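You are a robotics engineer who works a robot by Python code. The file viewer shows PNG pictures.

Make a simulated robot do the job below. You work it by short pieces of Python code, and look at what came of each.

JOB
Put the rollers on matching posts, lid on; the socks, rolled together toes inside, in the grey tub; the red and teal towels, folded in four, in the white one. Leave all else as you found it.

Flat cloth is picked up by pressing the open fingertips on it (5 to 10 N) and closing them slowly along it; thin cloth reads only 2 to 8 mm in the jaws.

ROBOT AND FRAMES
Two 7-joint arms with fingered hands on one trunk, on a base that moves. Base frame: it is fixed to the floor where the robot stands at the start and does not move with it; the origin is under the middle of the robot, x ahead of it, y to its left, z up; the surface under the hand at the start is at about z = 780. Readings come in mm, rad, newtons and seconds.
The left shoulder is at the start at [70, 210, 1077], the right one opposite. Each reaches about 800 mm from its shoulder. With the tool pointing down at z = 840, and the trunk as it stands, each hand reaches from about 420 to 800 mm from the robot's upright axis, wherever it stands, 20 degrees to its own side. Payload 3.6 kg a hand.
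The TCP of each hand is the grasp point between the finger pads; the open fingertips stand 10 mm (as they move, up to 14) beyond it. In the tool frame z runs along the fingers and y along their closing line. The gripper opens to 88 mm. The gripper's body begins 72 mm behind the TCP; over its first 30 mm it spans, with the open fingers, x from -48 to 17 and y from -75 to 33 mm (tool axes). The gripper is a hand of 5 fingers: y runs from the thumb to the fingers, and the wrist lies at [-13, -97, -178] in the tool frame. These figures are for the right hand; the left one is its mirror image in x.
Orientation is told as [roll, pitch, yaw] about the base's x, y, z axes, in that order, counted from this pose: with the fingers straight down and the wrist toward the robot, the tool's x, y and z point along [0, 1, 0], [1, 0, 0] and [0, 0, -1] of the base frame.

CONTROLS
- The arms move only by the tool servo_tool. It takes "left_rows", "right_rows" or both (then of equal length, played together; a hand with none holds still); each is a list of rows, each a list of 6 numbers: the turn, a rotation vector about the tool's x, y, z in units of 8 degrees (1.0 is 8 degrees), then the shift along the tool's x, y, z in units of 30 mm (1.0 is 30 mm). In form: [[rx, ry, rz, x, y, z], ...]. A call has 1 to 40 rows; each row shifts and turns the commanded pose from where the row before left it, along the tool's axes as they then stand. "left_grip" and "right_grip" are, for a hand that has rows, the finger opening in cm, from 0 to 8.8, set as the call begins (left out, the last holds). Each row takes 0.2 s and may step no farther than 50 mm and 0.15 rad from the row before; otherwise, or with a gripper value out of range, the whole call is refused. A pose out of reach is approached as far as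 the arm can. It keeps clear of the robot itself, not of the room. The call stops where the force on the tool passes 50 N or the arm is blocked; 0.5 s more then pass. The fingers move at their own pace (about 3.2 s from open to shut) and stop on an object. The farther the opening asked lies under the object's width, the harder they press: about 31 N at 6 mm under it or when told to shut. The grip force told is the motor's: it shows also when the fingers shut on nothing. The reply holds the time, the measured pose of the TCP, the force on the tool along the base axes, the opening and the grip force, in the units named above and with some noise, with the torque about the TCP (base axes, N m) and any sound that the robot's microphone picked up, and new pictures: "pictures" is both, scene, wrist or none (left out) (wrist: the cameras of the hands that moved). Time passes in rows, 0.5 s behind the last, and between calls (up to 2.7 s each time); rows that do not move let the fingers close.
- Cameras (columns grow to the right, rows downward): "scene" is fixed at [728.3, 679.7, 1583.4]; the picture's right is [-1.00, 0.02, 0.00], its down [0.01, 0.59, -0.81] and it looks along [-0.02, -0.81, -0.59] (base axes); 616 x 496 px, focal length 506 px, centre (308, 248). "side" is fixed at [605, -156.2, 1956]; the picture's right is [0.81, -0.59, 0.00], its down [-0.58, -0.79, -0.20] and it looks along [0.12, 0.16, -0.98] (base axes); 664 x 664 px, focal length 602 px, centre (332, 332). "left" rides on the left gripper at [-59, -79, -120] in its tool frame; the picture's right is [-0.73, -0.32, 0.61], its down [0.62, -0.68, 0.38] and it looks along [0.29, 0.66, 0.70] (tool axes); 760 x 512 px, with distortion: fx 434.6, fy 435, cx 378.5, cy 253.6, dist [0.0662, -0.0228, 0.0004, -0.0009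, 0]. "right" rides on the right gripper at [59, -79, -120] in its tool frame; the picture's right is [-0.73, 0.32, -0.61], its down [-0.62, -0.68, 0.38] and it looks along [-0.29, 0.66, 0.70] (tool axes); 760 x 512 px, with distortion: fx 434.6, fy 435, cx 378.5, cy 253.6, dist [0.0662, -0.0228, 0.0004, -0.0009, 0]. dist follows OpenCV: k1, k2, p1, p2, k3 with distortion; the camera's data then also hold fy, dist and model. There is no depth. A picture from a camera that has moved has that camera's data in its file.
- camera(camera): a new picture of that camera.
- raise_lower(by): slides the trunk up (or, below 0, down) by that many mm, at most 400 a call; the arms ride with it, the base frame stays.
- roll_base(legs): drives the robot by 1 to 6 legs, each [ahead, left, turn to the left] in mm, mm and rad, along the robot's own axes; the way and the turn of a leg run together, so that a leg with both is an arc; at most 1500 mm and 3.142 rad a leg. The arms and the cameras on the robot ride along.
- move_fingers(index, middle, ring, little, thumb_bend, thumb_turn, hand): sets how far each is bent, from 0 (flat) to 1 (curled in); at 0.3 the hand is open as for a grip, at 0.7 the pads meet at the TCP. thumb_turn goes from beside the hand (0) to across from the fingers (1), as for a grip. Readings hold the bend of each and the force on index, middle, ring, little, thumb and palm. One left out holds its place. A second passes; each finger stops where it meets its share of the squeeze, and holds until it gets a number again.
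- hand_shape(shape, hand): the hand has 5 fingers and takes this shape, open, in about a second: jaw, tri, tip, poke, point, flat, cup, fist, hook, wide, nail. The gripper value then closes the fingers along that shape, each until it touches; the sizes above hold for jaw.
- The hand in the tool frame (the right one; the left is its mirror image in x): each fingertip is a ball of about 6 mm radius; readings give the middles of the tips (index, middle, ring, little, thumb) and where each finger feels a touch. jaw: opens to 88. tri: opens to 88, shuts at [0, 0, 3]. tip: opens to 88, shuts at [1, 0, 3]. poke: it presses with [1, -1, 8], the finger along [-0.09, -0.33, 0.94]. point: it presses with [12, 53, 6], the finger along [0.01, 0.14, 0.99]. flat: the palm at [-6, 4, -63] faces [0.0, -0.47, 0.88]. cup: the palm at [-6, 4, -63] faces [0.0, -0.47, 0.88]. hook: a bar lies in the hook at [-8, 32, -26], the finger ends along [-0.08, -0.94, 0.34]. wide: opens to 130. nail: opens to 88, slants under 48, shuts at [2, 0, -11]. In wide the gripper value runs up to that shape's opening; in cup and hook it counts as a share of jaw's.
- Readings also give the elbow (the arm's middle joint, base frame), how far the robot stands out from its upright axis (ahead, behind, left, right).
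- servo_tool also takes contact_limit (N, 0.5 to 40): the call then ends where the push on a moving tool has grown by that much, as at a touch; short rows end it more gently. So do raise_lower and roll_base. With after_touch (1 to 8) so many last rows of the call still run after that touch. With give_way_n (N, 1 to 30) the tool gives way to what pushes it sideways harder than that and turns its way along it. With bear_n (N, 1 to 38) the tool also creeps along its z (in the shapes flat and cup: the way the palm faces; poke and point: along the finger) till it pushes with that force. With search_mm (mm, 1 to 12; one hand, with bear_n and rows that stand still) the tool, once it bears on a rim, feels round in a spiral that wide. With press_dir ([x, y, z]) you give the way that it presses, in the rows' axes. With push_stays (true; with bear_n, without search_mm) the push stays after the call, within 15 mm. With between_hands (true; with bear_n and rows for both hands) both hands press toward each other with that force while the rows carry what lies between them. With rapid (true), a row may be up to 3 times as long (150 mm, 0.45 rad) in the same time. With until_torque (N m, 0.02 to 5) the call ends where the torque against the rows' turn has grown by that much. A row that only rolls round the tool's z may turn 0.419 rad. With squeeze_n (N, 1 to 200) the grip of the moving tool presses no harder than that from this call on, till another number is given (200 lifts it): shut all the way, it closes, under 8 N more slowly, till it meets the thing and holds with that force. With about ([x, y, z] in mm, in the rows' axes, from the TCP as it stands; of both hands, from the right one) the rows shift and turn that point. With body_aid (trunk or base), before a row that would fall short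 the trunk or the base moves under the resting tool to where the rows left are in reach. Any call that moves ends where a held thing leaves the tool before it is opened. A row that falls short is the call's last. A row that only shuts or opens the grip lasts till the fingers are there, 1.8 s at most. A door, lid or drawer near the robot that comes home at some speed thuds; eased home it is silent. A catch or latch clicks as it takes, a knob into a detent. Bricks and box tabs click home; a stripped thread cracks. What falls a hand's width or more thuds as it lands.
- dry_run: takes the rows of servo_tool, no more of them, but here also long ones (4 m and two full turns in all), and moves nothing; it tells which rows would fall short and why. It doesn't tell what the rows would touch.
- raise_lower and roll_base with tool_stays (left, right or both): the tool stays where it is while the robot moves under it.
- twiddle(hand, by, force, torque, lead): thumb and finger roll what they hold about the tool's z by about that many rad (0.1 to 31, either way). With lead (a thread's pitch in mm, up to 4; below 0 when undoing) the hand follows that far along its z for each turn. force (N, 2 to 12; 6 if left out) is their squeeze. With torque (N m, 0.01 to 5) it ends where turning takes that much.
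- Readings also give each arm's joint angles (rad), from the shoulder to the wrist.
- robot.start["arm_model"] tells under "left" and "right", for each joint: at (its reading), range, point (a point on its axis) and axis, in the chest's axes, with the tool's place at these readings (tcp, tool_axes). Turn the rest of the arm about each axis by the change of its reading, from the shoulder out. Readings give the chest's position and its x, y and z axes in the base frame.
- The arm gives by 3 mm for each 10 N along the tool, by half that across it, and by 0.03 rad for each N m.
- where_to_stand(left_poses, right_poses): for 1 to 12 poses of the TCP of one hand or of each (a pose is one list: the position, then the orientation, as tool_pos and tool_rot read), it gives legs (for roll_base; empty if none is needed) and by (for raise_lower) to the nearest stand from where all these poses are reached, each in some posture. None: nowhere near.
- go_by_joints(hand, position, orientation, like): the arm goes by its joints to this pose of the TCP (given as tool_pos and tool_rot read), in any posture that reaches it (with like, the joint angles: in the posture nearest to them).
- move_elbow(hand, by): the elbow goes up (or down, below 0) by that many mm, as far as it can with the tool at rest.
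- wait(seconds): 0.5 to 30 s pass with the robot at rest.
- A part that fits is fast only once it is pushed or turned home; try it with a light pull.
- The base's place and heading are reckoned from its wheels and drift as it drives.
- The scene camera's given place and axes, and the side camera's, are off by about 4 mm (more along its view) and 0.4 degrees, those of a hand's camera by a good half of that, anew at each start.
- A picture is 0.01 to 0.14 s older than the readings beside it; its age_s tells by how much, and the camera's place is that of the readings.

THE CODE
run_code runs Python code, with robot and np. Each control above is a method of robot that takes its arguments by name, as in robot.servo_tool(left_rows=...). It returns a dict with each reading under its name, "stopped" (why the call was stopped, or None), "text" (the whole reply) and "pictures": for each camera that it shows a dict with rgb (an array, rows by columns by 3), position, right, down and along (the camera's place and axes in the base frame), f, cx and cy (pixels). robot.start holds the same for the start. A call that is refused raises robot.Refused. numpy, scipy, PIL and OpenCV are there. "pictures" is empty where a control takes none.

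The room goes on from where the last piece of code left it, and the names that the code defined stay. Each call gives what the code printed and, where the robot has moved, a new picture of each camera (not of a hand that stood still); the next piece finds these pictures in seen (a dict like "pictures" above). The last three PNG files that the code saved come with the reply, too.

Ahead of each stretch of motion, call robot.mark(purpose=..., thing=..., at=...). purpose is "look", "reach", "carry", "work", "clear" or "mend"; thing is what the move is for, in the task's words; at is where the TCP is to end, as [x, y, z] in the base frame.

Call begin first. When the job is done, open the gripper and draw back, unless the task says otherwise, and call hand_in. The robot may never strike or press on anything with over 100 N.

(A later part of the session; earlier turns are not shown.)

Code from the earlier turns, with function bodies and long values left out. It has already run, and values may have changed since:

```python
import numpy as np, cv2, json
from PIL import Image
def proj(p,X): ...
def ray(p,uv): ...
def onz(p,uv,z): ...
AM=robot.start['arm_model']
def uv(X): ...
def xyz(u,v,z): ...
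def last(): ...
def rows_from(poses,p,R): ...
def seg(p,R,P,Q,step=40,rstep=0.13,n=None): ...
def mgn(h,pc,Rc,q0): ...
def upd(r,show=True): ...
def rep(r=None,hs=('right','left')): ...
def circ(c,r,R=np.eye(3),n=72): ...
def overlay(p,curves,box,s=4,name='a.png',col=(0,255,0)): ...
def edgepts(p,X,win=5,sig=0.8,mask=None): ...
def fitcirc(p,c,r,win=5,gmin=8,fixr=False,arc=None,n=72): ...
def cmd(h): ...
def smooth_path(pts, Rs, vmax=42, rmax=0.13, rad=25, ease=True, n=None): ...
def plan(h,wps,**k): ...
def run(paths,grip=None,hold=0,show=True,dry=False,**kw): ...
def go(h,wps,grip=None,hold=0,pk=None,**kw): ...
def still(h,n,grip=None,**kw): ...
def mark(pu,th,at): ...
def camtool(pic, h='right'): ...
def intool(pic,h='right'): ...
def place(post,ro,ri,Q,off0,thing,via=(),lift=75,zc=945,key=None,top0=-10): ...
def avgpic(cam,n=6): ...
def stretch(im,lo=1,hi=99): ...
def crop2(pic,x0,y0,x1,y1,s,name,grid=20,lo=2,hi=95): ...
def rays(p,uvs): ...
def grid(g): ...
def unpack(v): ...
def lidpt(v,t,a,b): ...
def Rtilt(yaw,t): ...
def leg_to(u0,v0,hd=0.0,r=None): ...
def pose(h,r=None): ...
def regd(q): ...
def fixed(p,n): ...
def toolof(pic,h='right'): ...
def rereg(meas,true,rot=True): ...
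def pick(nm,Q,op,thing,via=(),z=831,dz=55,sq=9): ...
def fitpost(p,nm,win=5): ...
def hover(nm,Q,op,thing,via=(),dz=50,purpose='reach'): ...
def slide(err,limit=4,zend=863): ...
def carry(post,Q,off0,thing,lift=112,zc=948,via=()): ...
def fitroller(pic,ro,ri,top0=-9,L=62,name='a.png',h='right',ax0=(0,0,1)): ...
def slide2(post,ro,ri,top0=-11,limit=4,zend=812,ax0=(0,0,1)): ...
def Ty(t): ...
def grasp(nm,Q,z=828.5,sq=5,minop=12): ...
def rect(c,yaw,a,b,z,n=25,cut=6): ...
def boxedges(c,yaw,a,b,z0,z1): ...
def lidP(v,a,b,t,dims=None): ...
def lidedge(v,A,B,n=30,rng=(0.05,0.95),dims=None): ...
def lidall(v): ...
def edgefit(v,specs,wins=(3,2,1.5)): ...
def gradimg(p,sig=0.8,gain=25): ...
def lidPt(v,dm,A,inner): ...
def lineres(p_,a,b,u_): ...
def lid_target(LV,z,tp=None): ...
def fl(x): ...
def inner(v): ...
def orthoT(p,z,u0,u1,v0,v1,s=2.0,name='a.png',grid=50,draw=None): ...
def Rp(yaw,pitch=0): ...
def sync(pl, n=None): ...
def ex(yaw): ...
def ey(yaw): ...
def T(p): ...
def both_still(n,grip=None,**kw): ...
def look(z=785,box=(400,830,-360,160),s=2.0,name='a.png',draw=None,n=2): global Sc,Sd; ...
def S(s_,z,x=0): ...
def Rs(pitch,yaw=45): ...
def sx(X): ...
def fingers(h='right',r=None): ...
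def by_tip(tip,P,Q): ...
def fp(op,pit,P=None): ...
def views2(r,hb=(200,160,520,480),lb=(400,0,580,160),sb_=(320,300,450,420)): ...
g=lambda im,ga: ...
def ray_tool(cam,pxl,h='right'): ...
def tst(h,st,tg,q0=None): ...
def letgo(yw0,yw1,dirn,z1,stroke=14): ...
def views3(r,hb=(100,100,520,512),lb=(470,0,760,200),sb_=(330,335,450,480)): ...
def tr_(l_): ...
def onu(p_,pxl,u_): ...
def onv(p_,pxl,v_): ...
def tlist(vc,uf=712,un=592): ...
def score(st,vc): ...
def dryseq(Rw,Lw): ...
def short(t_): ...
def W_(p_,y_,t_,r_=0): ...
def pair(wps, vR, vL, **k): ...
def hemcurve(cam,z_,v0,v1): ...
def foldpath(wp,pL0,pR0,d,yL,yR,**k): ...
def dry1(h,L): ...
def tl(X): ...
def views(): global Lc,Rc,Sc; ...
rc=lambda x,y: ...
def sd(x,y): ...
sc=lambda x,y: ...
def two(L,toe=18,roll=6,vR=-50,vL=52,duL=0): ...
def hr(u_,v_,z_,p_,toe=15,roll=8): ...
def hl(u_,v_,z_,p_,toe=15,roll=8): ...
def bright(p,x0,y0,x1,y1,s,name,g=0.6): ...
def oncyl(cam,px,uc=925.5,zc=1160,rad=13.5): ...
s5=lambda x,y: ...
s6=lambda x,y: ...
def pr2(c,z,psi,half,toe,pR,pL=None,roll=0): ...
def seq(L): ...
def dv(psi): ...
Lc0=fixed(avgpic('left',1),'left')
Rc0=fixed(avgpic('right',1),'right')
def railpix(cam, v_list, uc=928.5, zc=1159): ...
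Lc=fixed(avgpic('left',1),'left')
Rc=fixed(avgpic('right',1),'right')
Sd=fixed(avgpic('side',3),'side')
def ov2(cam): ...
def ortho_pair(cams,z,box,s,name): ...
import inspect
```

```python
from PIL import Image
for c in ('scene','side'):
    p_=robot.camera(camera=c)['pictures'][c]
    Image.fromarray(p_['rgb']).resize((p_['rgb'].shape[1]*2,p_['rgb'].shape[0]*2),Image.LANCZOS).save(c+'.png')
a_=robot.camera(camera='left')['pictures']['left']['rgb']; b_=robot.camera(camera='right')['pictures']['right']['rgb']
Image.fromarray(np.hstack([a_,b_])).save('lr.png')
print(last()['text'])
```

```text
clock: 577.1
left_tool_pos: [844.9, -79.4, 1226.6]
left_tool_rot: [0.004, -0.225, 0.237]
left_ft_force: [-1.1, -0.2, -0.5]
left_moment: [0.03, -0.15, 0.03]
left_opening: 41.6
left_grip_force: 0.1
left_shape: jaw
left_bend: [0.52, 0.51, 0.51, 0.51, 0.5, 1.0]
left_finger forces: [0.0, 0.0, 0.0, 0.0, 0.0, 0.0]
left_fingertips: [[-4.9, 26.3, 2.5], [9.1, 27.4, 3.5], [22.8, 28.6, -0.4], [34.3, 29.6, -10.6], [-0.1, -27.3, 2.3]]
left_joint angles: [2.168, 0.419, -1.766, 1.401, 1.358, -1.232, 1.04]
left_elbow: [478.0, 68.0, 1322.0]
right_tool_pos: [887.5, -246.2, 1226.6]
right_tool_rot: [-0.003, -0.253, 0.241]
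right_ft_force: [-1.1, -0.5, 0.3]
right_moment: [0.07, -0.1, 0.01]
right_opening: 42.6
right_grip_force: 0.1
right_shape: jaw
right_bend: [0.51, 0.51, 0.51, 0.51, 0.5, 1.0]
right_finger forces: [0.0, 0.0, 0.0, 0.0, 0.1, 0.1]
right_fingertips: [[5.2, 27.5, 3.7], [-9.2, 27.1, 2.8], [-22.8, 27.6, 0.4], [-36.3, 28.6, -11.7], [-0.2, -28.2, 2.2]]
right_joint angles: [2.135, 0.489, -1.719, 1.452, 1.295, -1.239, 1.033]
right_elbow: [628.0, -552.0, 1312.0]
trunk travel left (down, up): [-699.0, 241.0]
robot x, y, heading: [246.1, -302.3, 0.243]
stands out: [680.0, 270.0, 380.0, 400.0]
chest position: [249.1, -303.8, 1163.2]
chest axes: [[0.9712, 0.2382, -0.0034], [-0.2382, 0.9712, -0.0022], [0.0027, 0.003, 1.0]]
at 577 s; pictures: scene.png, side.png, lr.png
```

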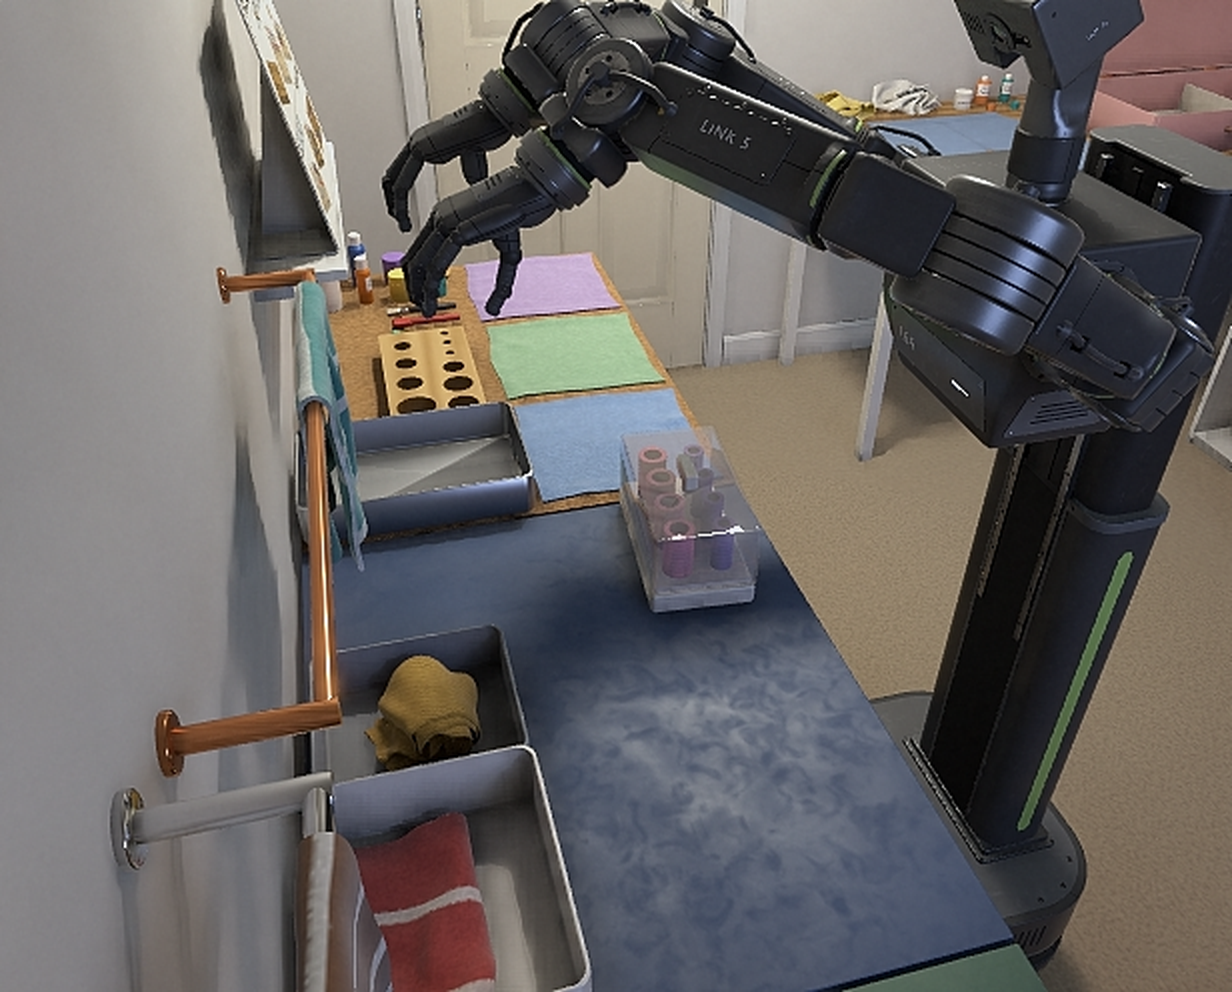

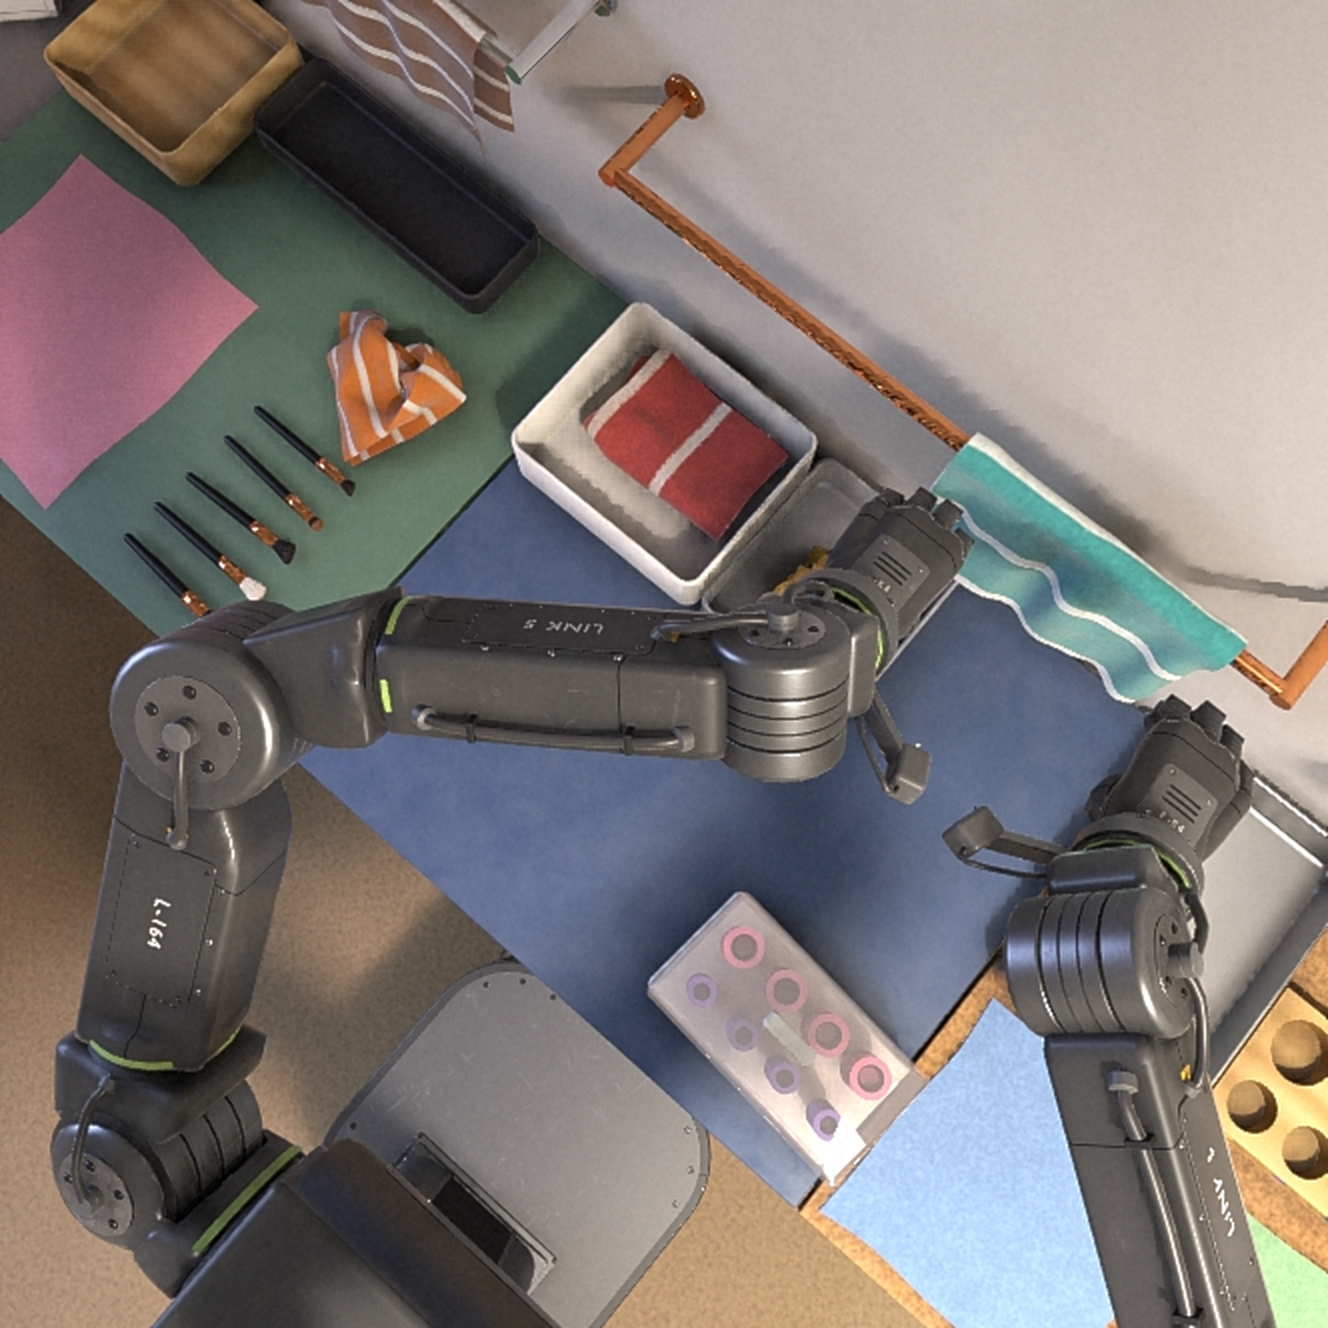

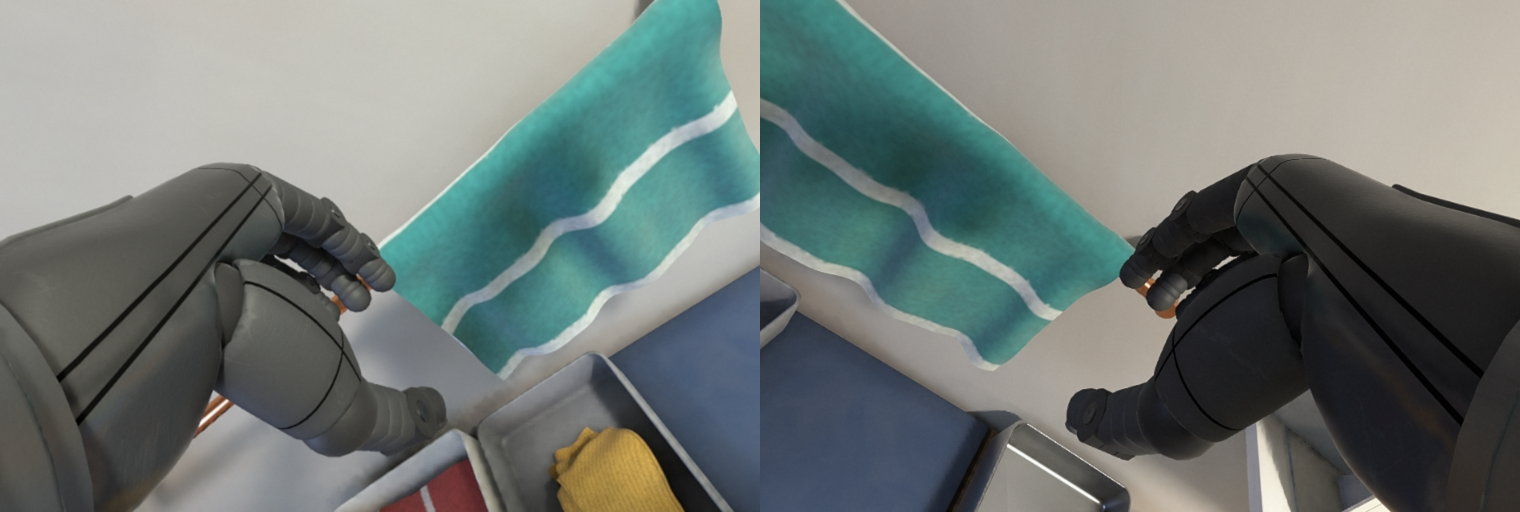

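```python
Sc=fixed(avgpic('scene',6),'scene'); Sd=fixed(avgpic('side',4),'side'); Lc=fixed(avgpic('left',3),'left'); Rc=fixed(avgpic('right',3),'right')
crop2(Sc,130,125,210,300,7,'a.png',grid=20,lo=1,hi=99)
crop2(Sd,450,205,650,365,6,'b.png',grid=20,lo=1,hi=99)
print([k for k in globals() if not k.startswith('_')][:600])
```

```text
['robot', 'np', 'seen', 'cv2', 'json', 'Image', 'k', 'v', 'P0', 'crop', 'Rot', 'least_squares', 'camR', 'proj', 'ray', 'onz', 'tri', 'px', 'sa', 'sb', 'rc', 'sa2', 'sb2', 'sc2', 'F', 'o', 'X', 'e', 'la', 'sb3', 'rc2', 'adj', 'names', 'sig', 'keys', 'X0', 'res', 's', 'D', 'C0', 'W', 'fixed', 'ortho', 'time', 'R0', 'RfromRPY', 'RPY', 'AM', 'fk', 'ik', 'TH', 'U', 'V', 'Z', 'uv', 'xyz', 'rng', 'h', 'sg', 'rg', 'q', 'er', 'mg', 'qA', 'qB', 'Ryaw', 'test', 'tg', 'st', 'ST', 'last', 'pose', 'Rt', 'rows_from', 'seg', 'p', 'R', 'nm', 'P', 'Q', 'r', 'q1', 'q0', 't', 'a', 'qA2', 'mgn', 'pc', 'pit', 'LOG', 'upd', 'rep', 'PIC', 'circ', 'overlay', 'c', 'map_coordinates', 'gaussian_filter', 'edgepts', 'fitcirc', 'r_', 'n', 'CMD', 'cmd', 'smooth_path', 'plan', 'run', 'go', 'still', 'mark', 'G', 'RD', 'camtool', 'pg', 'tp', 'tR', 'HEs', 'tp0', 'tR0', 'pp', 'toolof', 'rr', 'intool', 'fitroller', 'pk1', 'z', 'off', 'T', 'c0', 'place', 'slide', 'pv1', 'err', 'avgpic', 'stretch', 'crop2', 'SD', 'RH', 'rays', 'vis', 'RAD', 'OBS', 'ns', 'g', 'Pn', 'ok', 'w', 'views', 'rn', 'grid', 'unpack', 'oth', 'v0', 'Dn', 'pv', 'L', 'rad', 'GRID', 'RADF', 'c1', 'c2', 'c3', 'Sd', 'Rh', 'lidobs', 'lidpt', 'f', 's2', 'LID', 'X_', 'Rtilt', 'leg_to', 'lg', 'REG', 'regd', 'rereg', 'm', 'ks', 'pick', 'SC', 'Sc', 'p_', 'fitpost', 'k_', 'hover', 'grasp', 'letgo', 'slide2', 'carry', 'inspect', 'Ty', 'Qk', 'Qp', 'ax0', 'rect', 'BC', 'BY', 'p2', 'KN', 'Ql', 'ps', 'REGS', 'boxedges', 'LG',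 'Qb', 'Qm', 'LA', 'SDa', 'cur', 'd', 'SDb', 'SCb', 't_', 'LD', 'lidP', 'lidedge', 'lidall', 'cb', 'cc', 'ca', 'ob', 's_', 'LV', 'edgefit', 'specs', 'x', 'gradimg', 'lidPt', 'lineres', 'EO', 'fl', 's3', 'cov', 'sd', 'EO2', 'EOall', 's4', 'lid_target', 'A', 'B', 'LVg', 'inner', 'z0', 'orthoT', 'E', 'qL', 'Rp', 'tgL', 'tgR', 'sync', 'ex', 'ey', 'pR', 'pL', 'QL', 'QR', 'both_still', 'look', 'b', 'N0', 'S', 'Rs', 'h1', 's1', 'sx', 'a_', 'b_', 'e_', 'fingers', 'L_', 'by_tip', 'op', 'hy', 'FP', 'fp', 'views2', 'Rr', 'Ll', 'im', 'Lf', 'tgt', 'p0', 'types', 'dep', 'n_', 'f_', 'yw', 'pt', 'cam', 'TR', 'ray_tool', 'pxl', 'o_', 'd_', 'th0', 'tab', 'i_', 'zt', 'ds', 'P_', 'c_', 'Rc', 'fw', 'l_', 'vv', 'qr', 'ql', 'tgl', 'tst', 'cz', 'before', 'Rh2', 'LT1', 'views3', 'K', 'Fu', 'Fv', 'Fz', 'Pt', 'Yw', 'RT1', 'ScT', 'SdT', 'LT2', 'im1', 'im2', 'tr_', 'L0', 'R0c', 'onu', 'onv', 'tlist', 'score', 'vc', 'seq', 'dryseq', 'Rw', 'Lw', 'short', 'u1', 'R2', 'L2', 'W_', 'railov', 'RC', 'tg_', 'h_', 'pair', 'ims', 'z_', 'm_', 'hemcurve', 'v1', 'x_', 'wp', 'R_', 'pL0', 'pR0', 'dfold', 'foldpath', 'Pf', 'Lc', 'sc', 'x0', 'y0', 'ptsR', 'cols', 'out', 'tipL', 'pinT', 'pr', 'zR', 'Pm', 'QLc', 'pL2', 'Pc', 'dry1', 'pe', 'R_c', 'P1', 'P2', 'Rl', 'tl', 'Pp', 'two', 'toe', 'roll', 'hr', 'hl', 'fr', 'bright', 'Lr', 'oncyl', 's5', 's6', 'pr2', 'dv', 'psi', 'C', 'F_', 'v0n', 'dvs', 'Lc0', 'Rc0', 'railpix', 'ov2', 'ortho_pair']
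at 577 s; pictures: a.png, b.png
```

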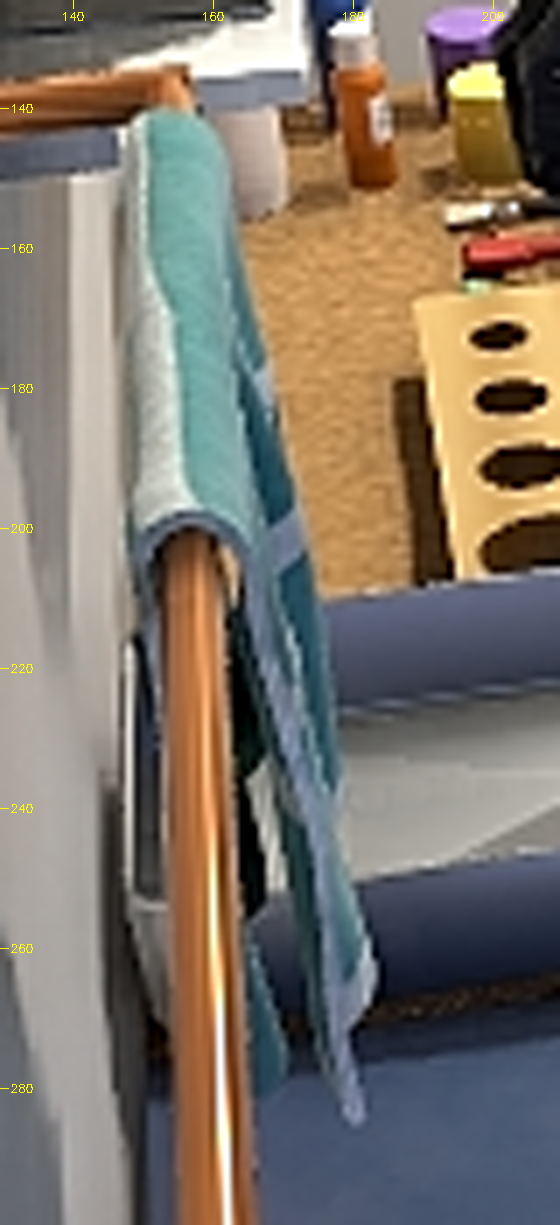

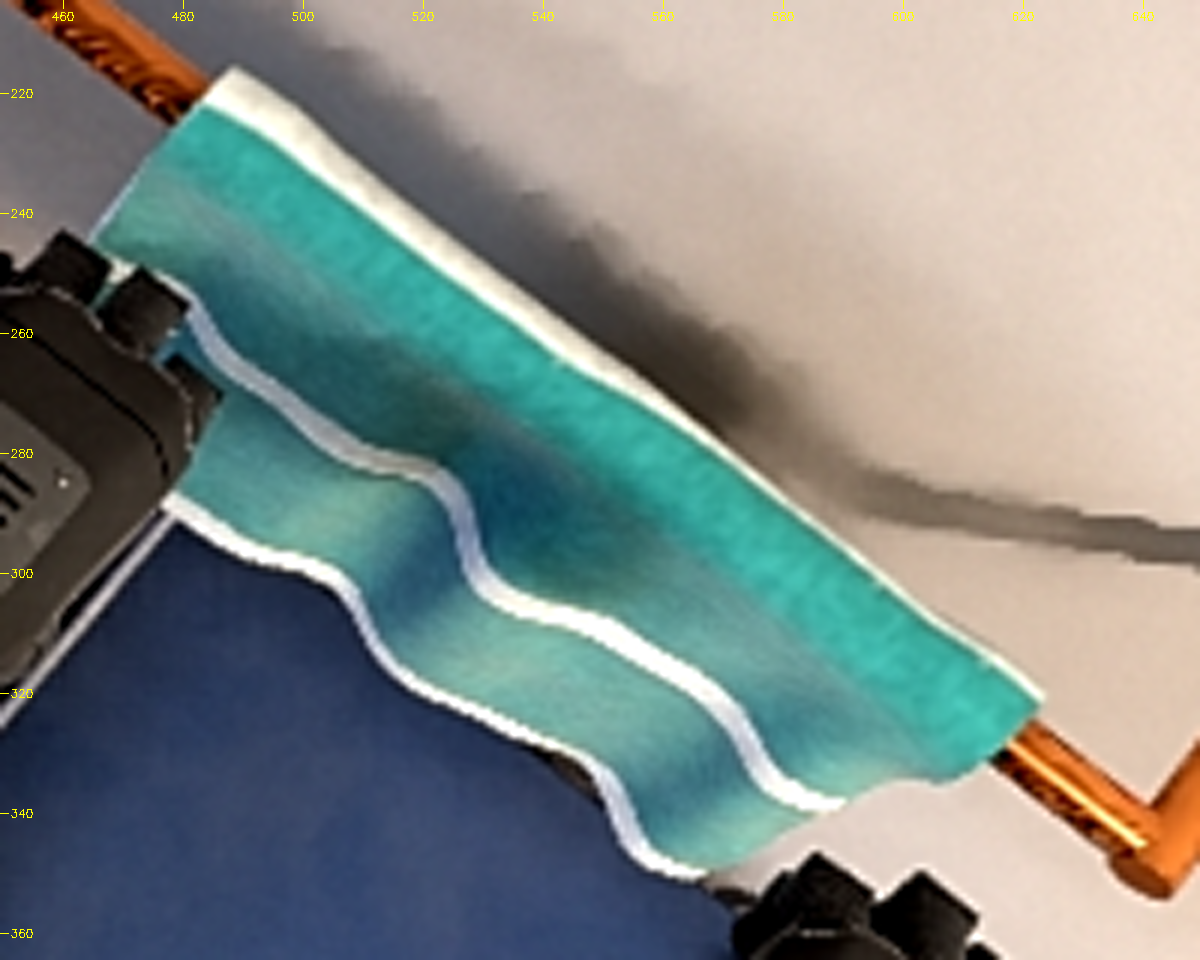

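```python
print('front hem right corner',tr_([(Sd,(567,350.5)),(Rc,(238,370))]))
print('front hem left corner',tr_([(Sc,(180.5,285.5)),(Lc,(503,379))]))
print('stripe2 right end',tr_([(Sd,(590,338.5)),(Rc,(301,313))]))
print('stripe2 left end',tr_([(Sc,(174.5,241)),(Lc,(445,330))]))
# middle stripe edge on the rail: intersect rays with cylinder of radius r about the rail
def oncylr(p_,pxl,r_=12,uc=928,zc=1159):
    o_,d_=ray(p_,pxl); o2=uv(o_); d2=uv(o_+d_)-o2
    a=d2[0]**2+d2[2]**2; b=2*((o2[0]-uc)*d2[0]+(o2[2]-zc)*d2[2]); c=(o2[0]-uc)**2+(o2[2]-zc)**2-r_**2
    disc=b*b-4*a*c
    t=(-b-np.sqrt(max(disc,0)))/(2*a); X=o2+t*d2
    return X.round(1), round(float(np.degrees(np.arctan2(X[0]-uc,X[2]-zc))),1), disc>0
for px_ in [(483,222),(500,233),(520,249),(545,265),(565,277),(585,292),(605,308),(621,323)]: print(px_,oncylr(Sd,px_))
for px_ in [(157,197),(155.5,185),(154.5,170),(151.5,160),(150.5,143)]: print(px_,oncylr(Sc,px_))
for px_ in [(149,203),(165.5,202),(149,170),(163,170),(148,145),(161,145)]: print('sil',px_,onz(Sc,px_,1159).round(1), uv(onz(Sc,px_,1159)).round(1))
```

```text
front hem right corner (array([ 917.9, -465.8, 1008.1]), [[-0.6, -0.6], [1.2, 1.0]])
front hem left corner (array([ 913.6, -228.7,  995.4]), [[0.5, 0.2], [-0.4, -1.1]])
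stripe2 right end (array([ 917.4, -462.5, 1102.2]), [[-0.9, -1.0], [1.9, 1.8]])
stripe2 left end (array([ 910.2, -234.2, 1089.6]), [[0.0, 0.0], [-0.0, -0.1]])
(483, 222) (array([ 925. , -242.3, 1170.6]), -14.5, np.True_)
(500, 233) (array([ 927.3, -269.9, 1171. ]), -3.1, np.True_)
(520, 249) (array([ 926.8, -304.7, 1170.9]), -5.8, np.True_)
(545, 265) (array([ 930.8, -344.3, 1170.7]), 13.4, np.True_)
(565, 277) (array([ 936.1, -375.3, 1167.8]), 42.7, np.True_)
(585, 292) (array([ 937.2, -408.5, 1166.7]), 50.2, np.True_)
(605, 308) (array([ 936. , -441.8, 1168. ]), 41.7, np.True_)
(621, 323) (array([ 931.9, -469.5, 1170.4]), 18.8, np.True_)
(157, 197) (array([ 924.7, -247.1, 1170.5]), -15.8, np.True_)
(155.5, 185) (array([ 926.3, -287.5, 1170.9]), -7.9, np.True_)
(154.5, 170) (array([ 927.1, -342.7, 1171. ]), -4.3, np.True_)
(151.5, 160) (array([ 931.9, -385.3, 1170.4]), 18.8, np.True_)
(150.5, 143) (array([ 933. , -461.7, 1169.9]), 24.7, np.True_)
sil (149, 203) [ 972.   -27.1 1159. ] [ 939.3 -251.4 1159. ]
sil (165.5, 202) [ 945.8  -29.6 1159. ] [ 913.2 -247.8 1159. ]
sil (149, 170) [ 998.5 -142.  1159. ] [ 938.5 -369.4 1159. ]
sil (163, 170) [ 973.2 -141.4 1159. ] [ 914.  -362.9 1159. ]
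sil (148, 145) [1024.9 -247.9 1159. ] [ 939.6 -478.4 1159. ]
sil (161, 145) [ 999.2 -247.3 1159. ] [ 914.8 -471.9 1159. ]
at 577 s; pictures: none, as the robot has not moved
```

```python
vR,vL=-441,-269
for pR_ in (-18,-14,-10,-6,0):
    print(pR_, short(run({'right':[W_((915,vR,1205),0,-19),W_((928,vR,1163),0,pR_)]},dry=True)))
for pL_ in (-18,-15,-13,-10):
    print(pL_, short(run({'left':[W_((915,vL,1205),0,-19),W_((928,vL,1163),0,pL_)]},dry=True)))
print([ (j['range']) for j in AM['right']['joints']] if 'joints' in AM['right'] else AM['right'].keys())
```

```text
-18 every row is in reach
-14 every row is in reach
-10 every row is in reach
-6 right hand would fall short: row 2 (row 2: the arm is stretched; short by 7.0 mm and 0.035 rad; the last pose is in reach with the trunk moved by 50.0
0 right hand would fall short: row 2 (row 2: the arm is stretched; short by 18.0 mm and 0.14 rad; the last pose is in reach with the trunk moved by 150.
-18 every row is in reach
-15 every row is in reach
-13 every row is in reach
-10 every row is in reach
dict_keys(['at', 'range', 'point', 'axis', 'slides', 'tcp', 'tool_axes'])
at 577 s; pictures: scene, side
```

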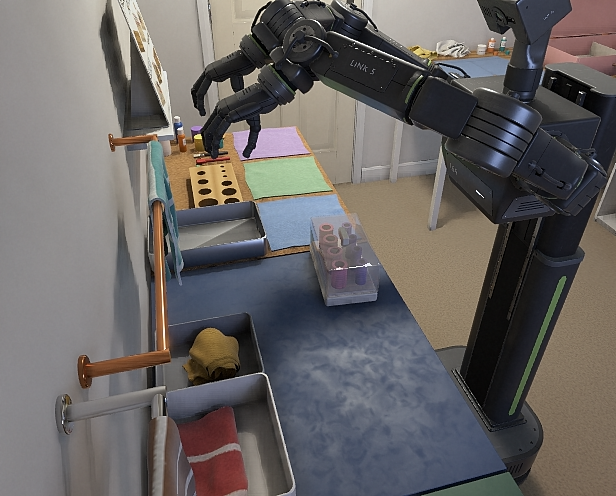

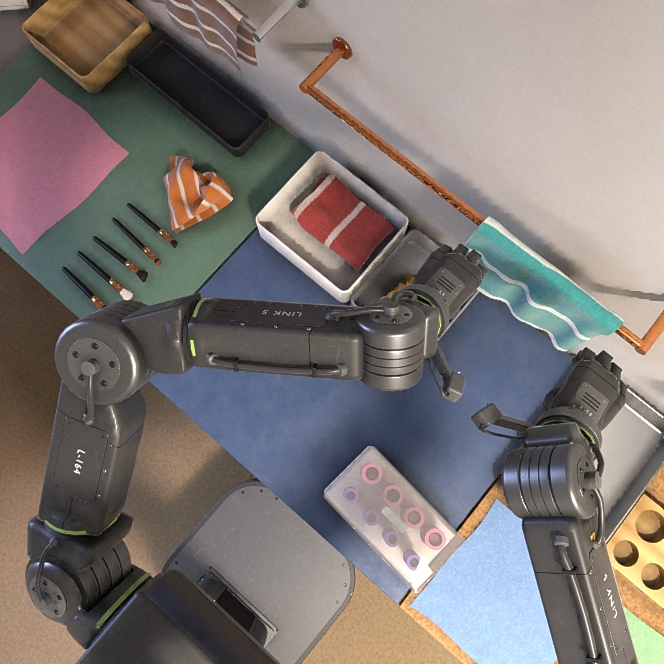

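```python
pl=pair([(880,0,1217,0,-16,-16),(920,0,1200,0,-15,-15),(927,0,1162,0,-11,-11.5)],vR,vL)
print(len(pl['right']), short(run(dict(pl),dry=True)))
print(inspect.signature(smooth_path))
print(np.array([uv(p[0]) for p in pl['right']]).round(0).tolist())
```

```text
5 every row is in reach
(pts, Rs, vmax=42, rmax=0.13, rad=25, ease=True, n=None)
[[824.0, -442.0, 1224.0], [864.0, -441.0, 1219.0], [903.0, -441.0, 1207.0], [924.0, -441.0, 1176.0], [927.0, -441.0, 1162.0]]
at 577 s; pictures: scene, side
```

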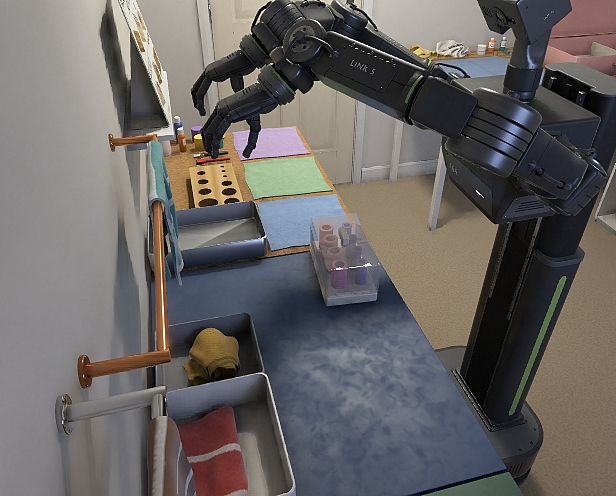

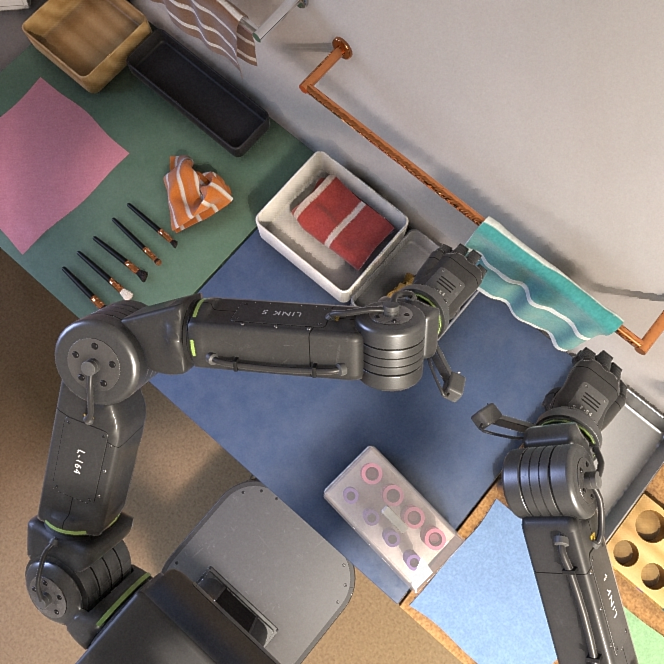

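```python
mark('reach','teal towel',T((927,vR,1162)))
pl=pair([(880,0,1218,0,-16,-16),(922,0,1202,0,-15,-15),(927,0,1162,0,-11,-11.5)],vR,vL,vmax=28,rad=18)
r=run(pl,None)
for h in ('right','left'): print(h,np.array([uv(f) for f in fingers(h)]).round(1).tolist())
Lc=fixed(avgpic('left',2),'left'); Rc=fixed(avgpic('right',2),'right')
Image.fromarray(np.clip(np.hstack([Lc['rgb'],Rc['rgb']]),0,255).astype(np.uint8)).save('lr.png')
Sc=fixed(avgpic('scene',4),'scene'); crop2(Sc,110,90,230,300,5,'a.png',grid=20,lo=1,hi=99)
```

```text
err right [ 1.1 -1.8 -0. ] [ 0.3 -0.1  0.2] rows 7
  err left [ 0.9 -2.   0.1] [ 0.1 -0.3 -0.1] rows 7
t 580.1 stopped None
  right uv [ 927.7 -443.  1162. ] rpyT [  0.3 -11.2   0.1] F [-0.6, -0.5, 0.5] open 42.6 gf 0.0 ff [0.1, 0.0, 0.0, 0.1, 0.1, 0.1]
  left uv [ 927.4 -271.1 1162.1] rpyT [  0.  -11.8  -0.1] F [-0.9, 0.1, 0.3] open 41.6 gf 0.0 ff [0.0, 0.0, 0.0, 0.0, 0.0, 0.0]
  >> ["left joints allow a turn about the tool's z of: [0.349, -0.349]", "right joints allow a turn about the tool's z of: [0.349, -0.524]"]
right [[955.4, -437.7, 1163.7], [954.9, -452.1, 1164.5], [954.9, -465.7, 1166.8], [953.6, -479.3, 1178.8], [900.5, -443.3, 1154.4]]
left [[953.6, -276.1, 1165.0], [954.9, -262.1, 1164.3], [955.3, -248.4, 1168.3], [954.3, -236.9, 1178.5], [901.1, -271.2, 1154.3]]
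at 580 s; pictures: scene, right, left, side, lr.png, a.png
```

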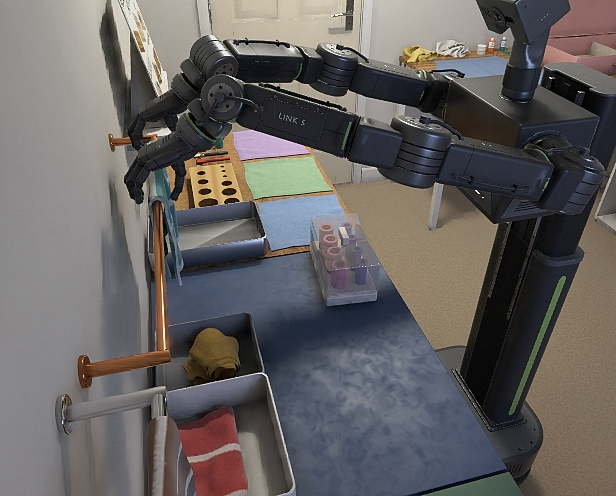

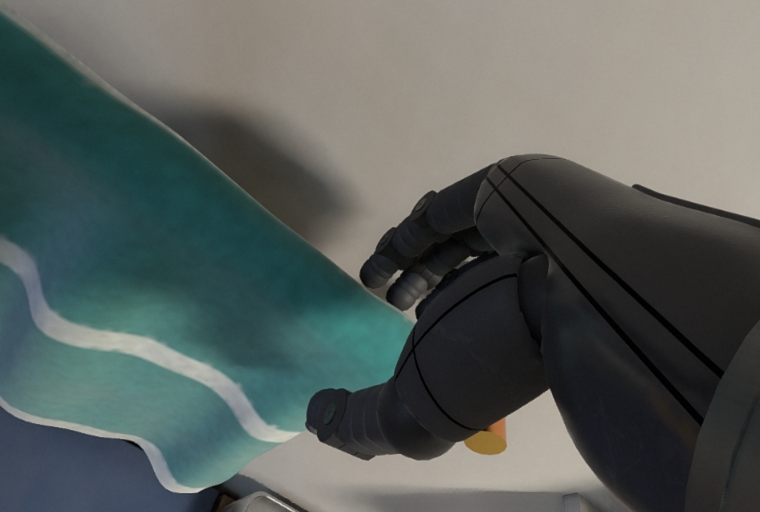

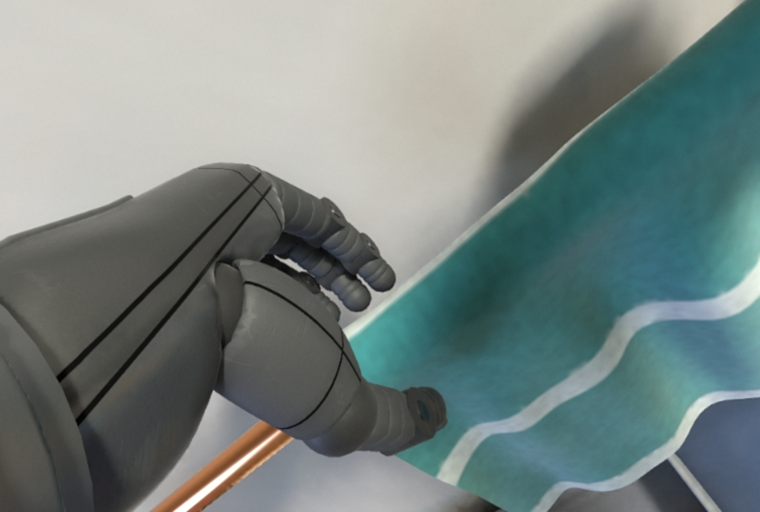

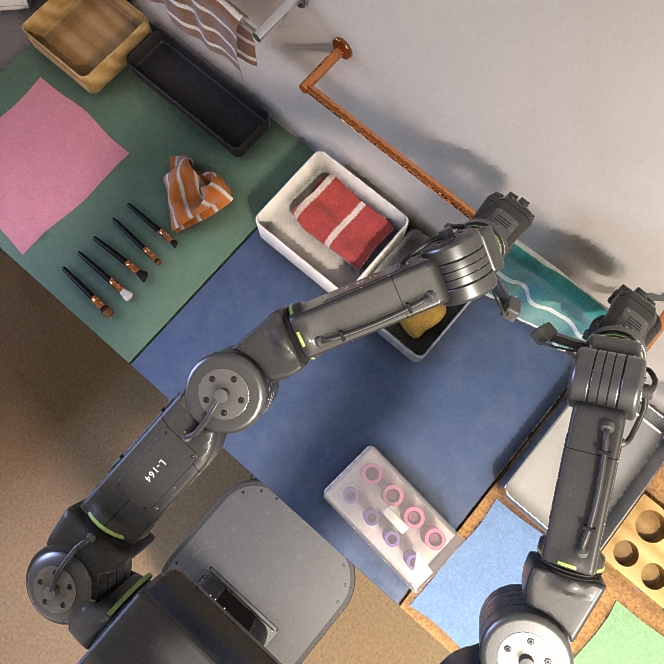

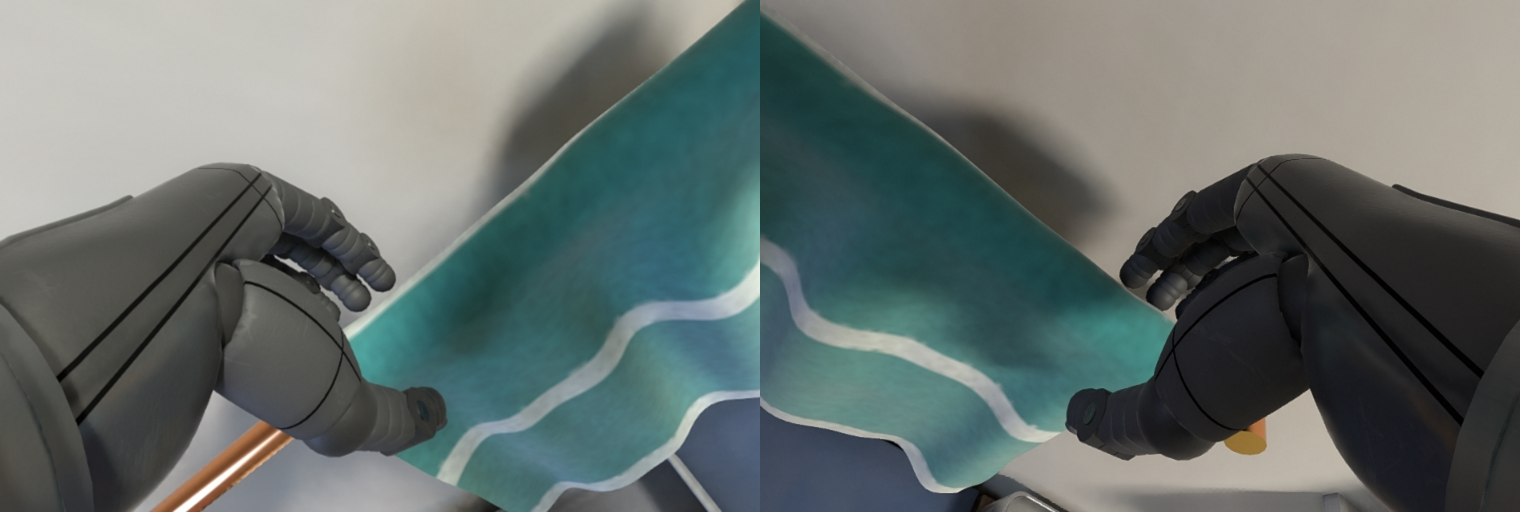

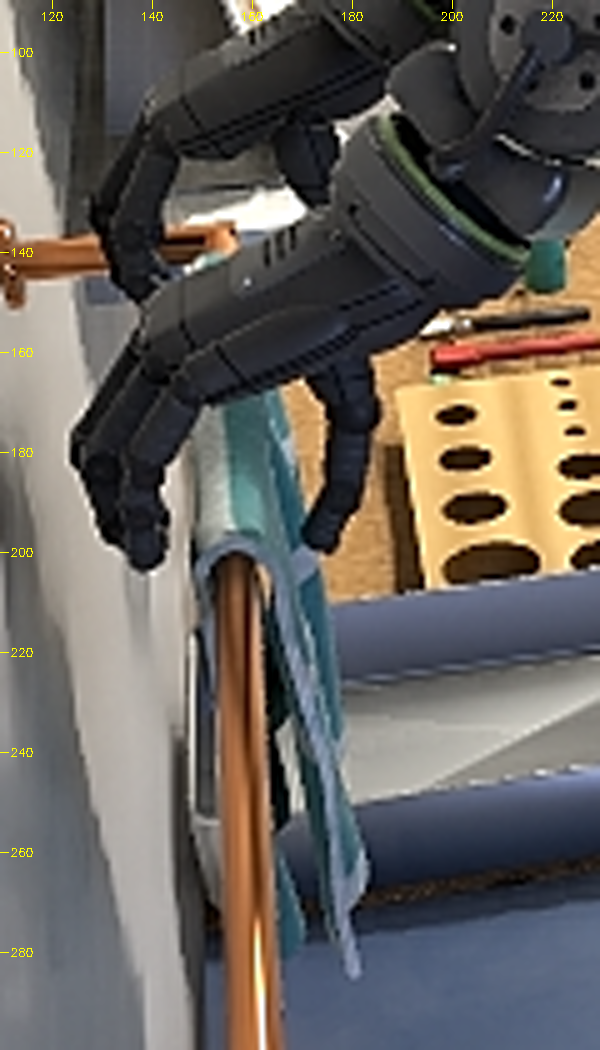

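```python
mark('work','teal towel',T((923,vR,1184)))
r=both_still(5,grip=0,squeeze_n=6.5)
def tipd(h):
    f=np.array(last()[h+'_fingertips']); return np.round(f[:3,1]-f[4,1],1).tolist()
print({h:tipd(h) for h in ('right','left')})
paths={h:[(cmd(h)[0]-cmd(h)[1][:,2]*1.5*(i+1),cmd(h)[1]) for i in range(15)] for h in ('right','left')}
print(short(run(dict(paths),dry=True)))
```

```text
err left [ 2.7 -1.8  1. ] [ 0.2 -0.4 -0.4] rows 5
  err right [ 2.7 -1.4 -0. ] [ 0.3 -0.1  0.3] rows 5
t 582.8 stopped None
  left uv [ 929.2 -271.4 1163. ] rpyT [  0.1 -11.9  -0.4] F [5.1, 0.5, 3.3] open 9.2 gf 6.4 ff [0.0, 0.1, 0.1, 0.0, 0.0, 0.0]
  right uv [ 929.3 -443.  1162. ] rpyT [  0.3 -11.2   0.3] F [3.0, 0.8, 1.7] open 10.2 gf 6.3 ff [0.1, 0.0, 0.1, 0.0, 0.0, 0.0]
  >> ["left joints allow a turn about the tool's z of: [0.349, -0.349]", "right joints allow a turn about the tool's z of: [0.349, -0.524]"]
{'right': [28.1, 30.2, 28.9], 'left': [27.8, 28.0, 28.0]}
every row is in reach
at 583 s; pictures: scene, right, left, side
```

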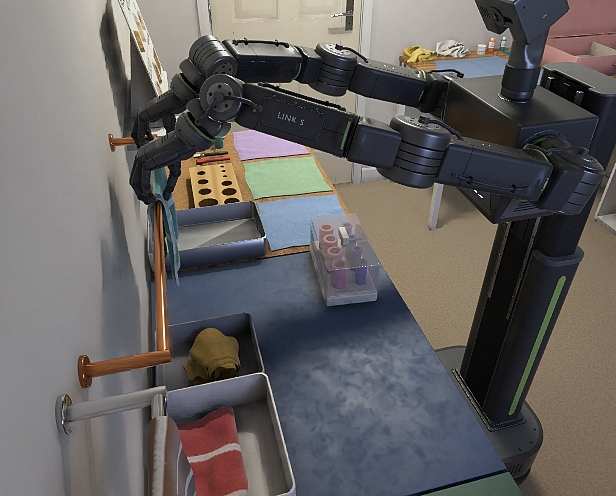

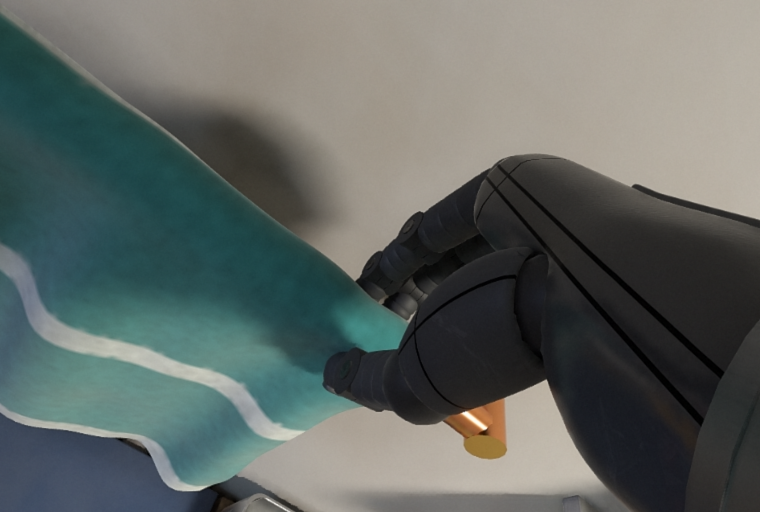

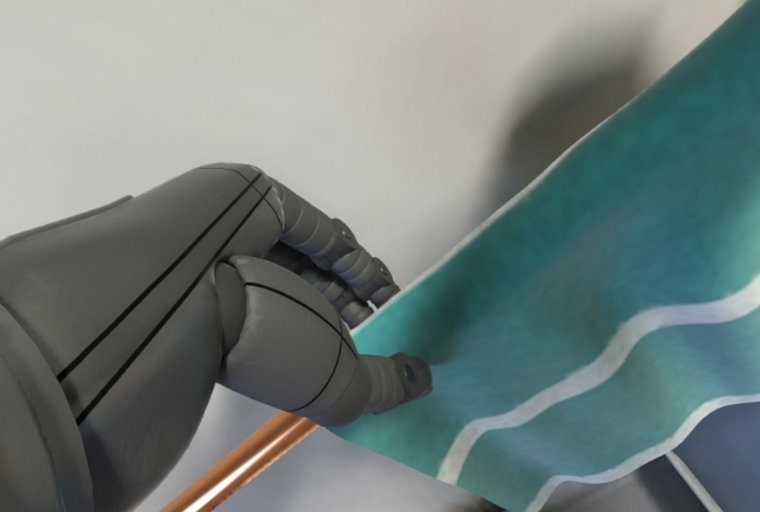

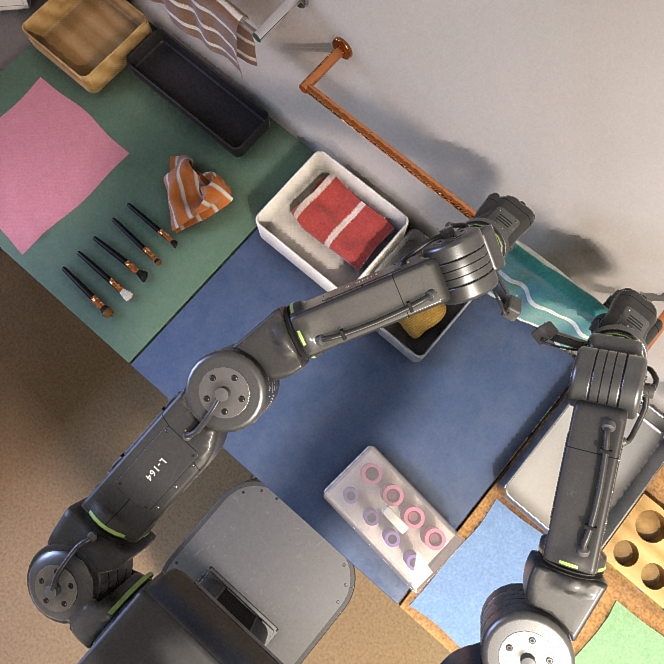

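```python
r=run(paths,None)
print({h:tipd(h) for h in ('right','left')})
for h in ('right','left'): print(h,np.array([uv(f) for f in fingers(h)]).round(1).tolist())
Lc=fixed(avgpic('left',2),'left'); Rc=fixed(avgpic('right',2),'right')
Sc=fixed(avgpic('scene',4),'scene'); crop2(Sc,110,90,230,300,5,'a.png',grid=20,lo=1,hi=99)
```

```text
err right [ 1.1 -1.4 -0.4] [ 0.3 -0.1  0.2] rows 15
  err left [ 1.2 -1.8 -0. ] [ 0.2 -0.1  0.1] rows 15
t 586.6 stopped None
  right uv [ 923.5 -442.6 1183.7] rpyT [  0.3 -11.2   0.1] F [-0.8, -0.2, -0.3] open 8.2 gf 7.0 ff [0.0, 0.0, 0.1, 0.1, 0.0, 0.0]
  left uv [ 923.3 -271.  1184. ] rpyT [  0.2 -11.6   0. ] F [-0.8, -0.9, -0.7] open 5.9 gf 6.8 ff [0.1, 0.0, 0.0, 0.1, 0.0, 0.0]
  >> ["left joints allow a turn about the tool's z of: [0.349, -0.175]", "right joints allow a turn about the tool's z of: [0.349, -0.349]"]
{'right': [15.9, 17.2, 17.0], 'left': [15.1, 14.9, 17.4]}
right [[934.1, -437.6, 1182.1], [935.3, -450.8, 1182.7], [934.6, -465.3, 1185.5], [928.0, -479.0, 1195.2], [918.0, -442.3, 1181.2]]
left [[931.2, -275.3, 1182.1], [931.0, -260.9, 1182.3], [932.8, -248.4, 1185.9], [924.6, -235.4, 1194.9], [916.3, -271.1, 1180.0]]
at 588 s; pictures: scene, right, left, side, a.png
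```

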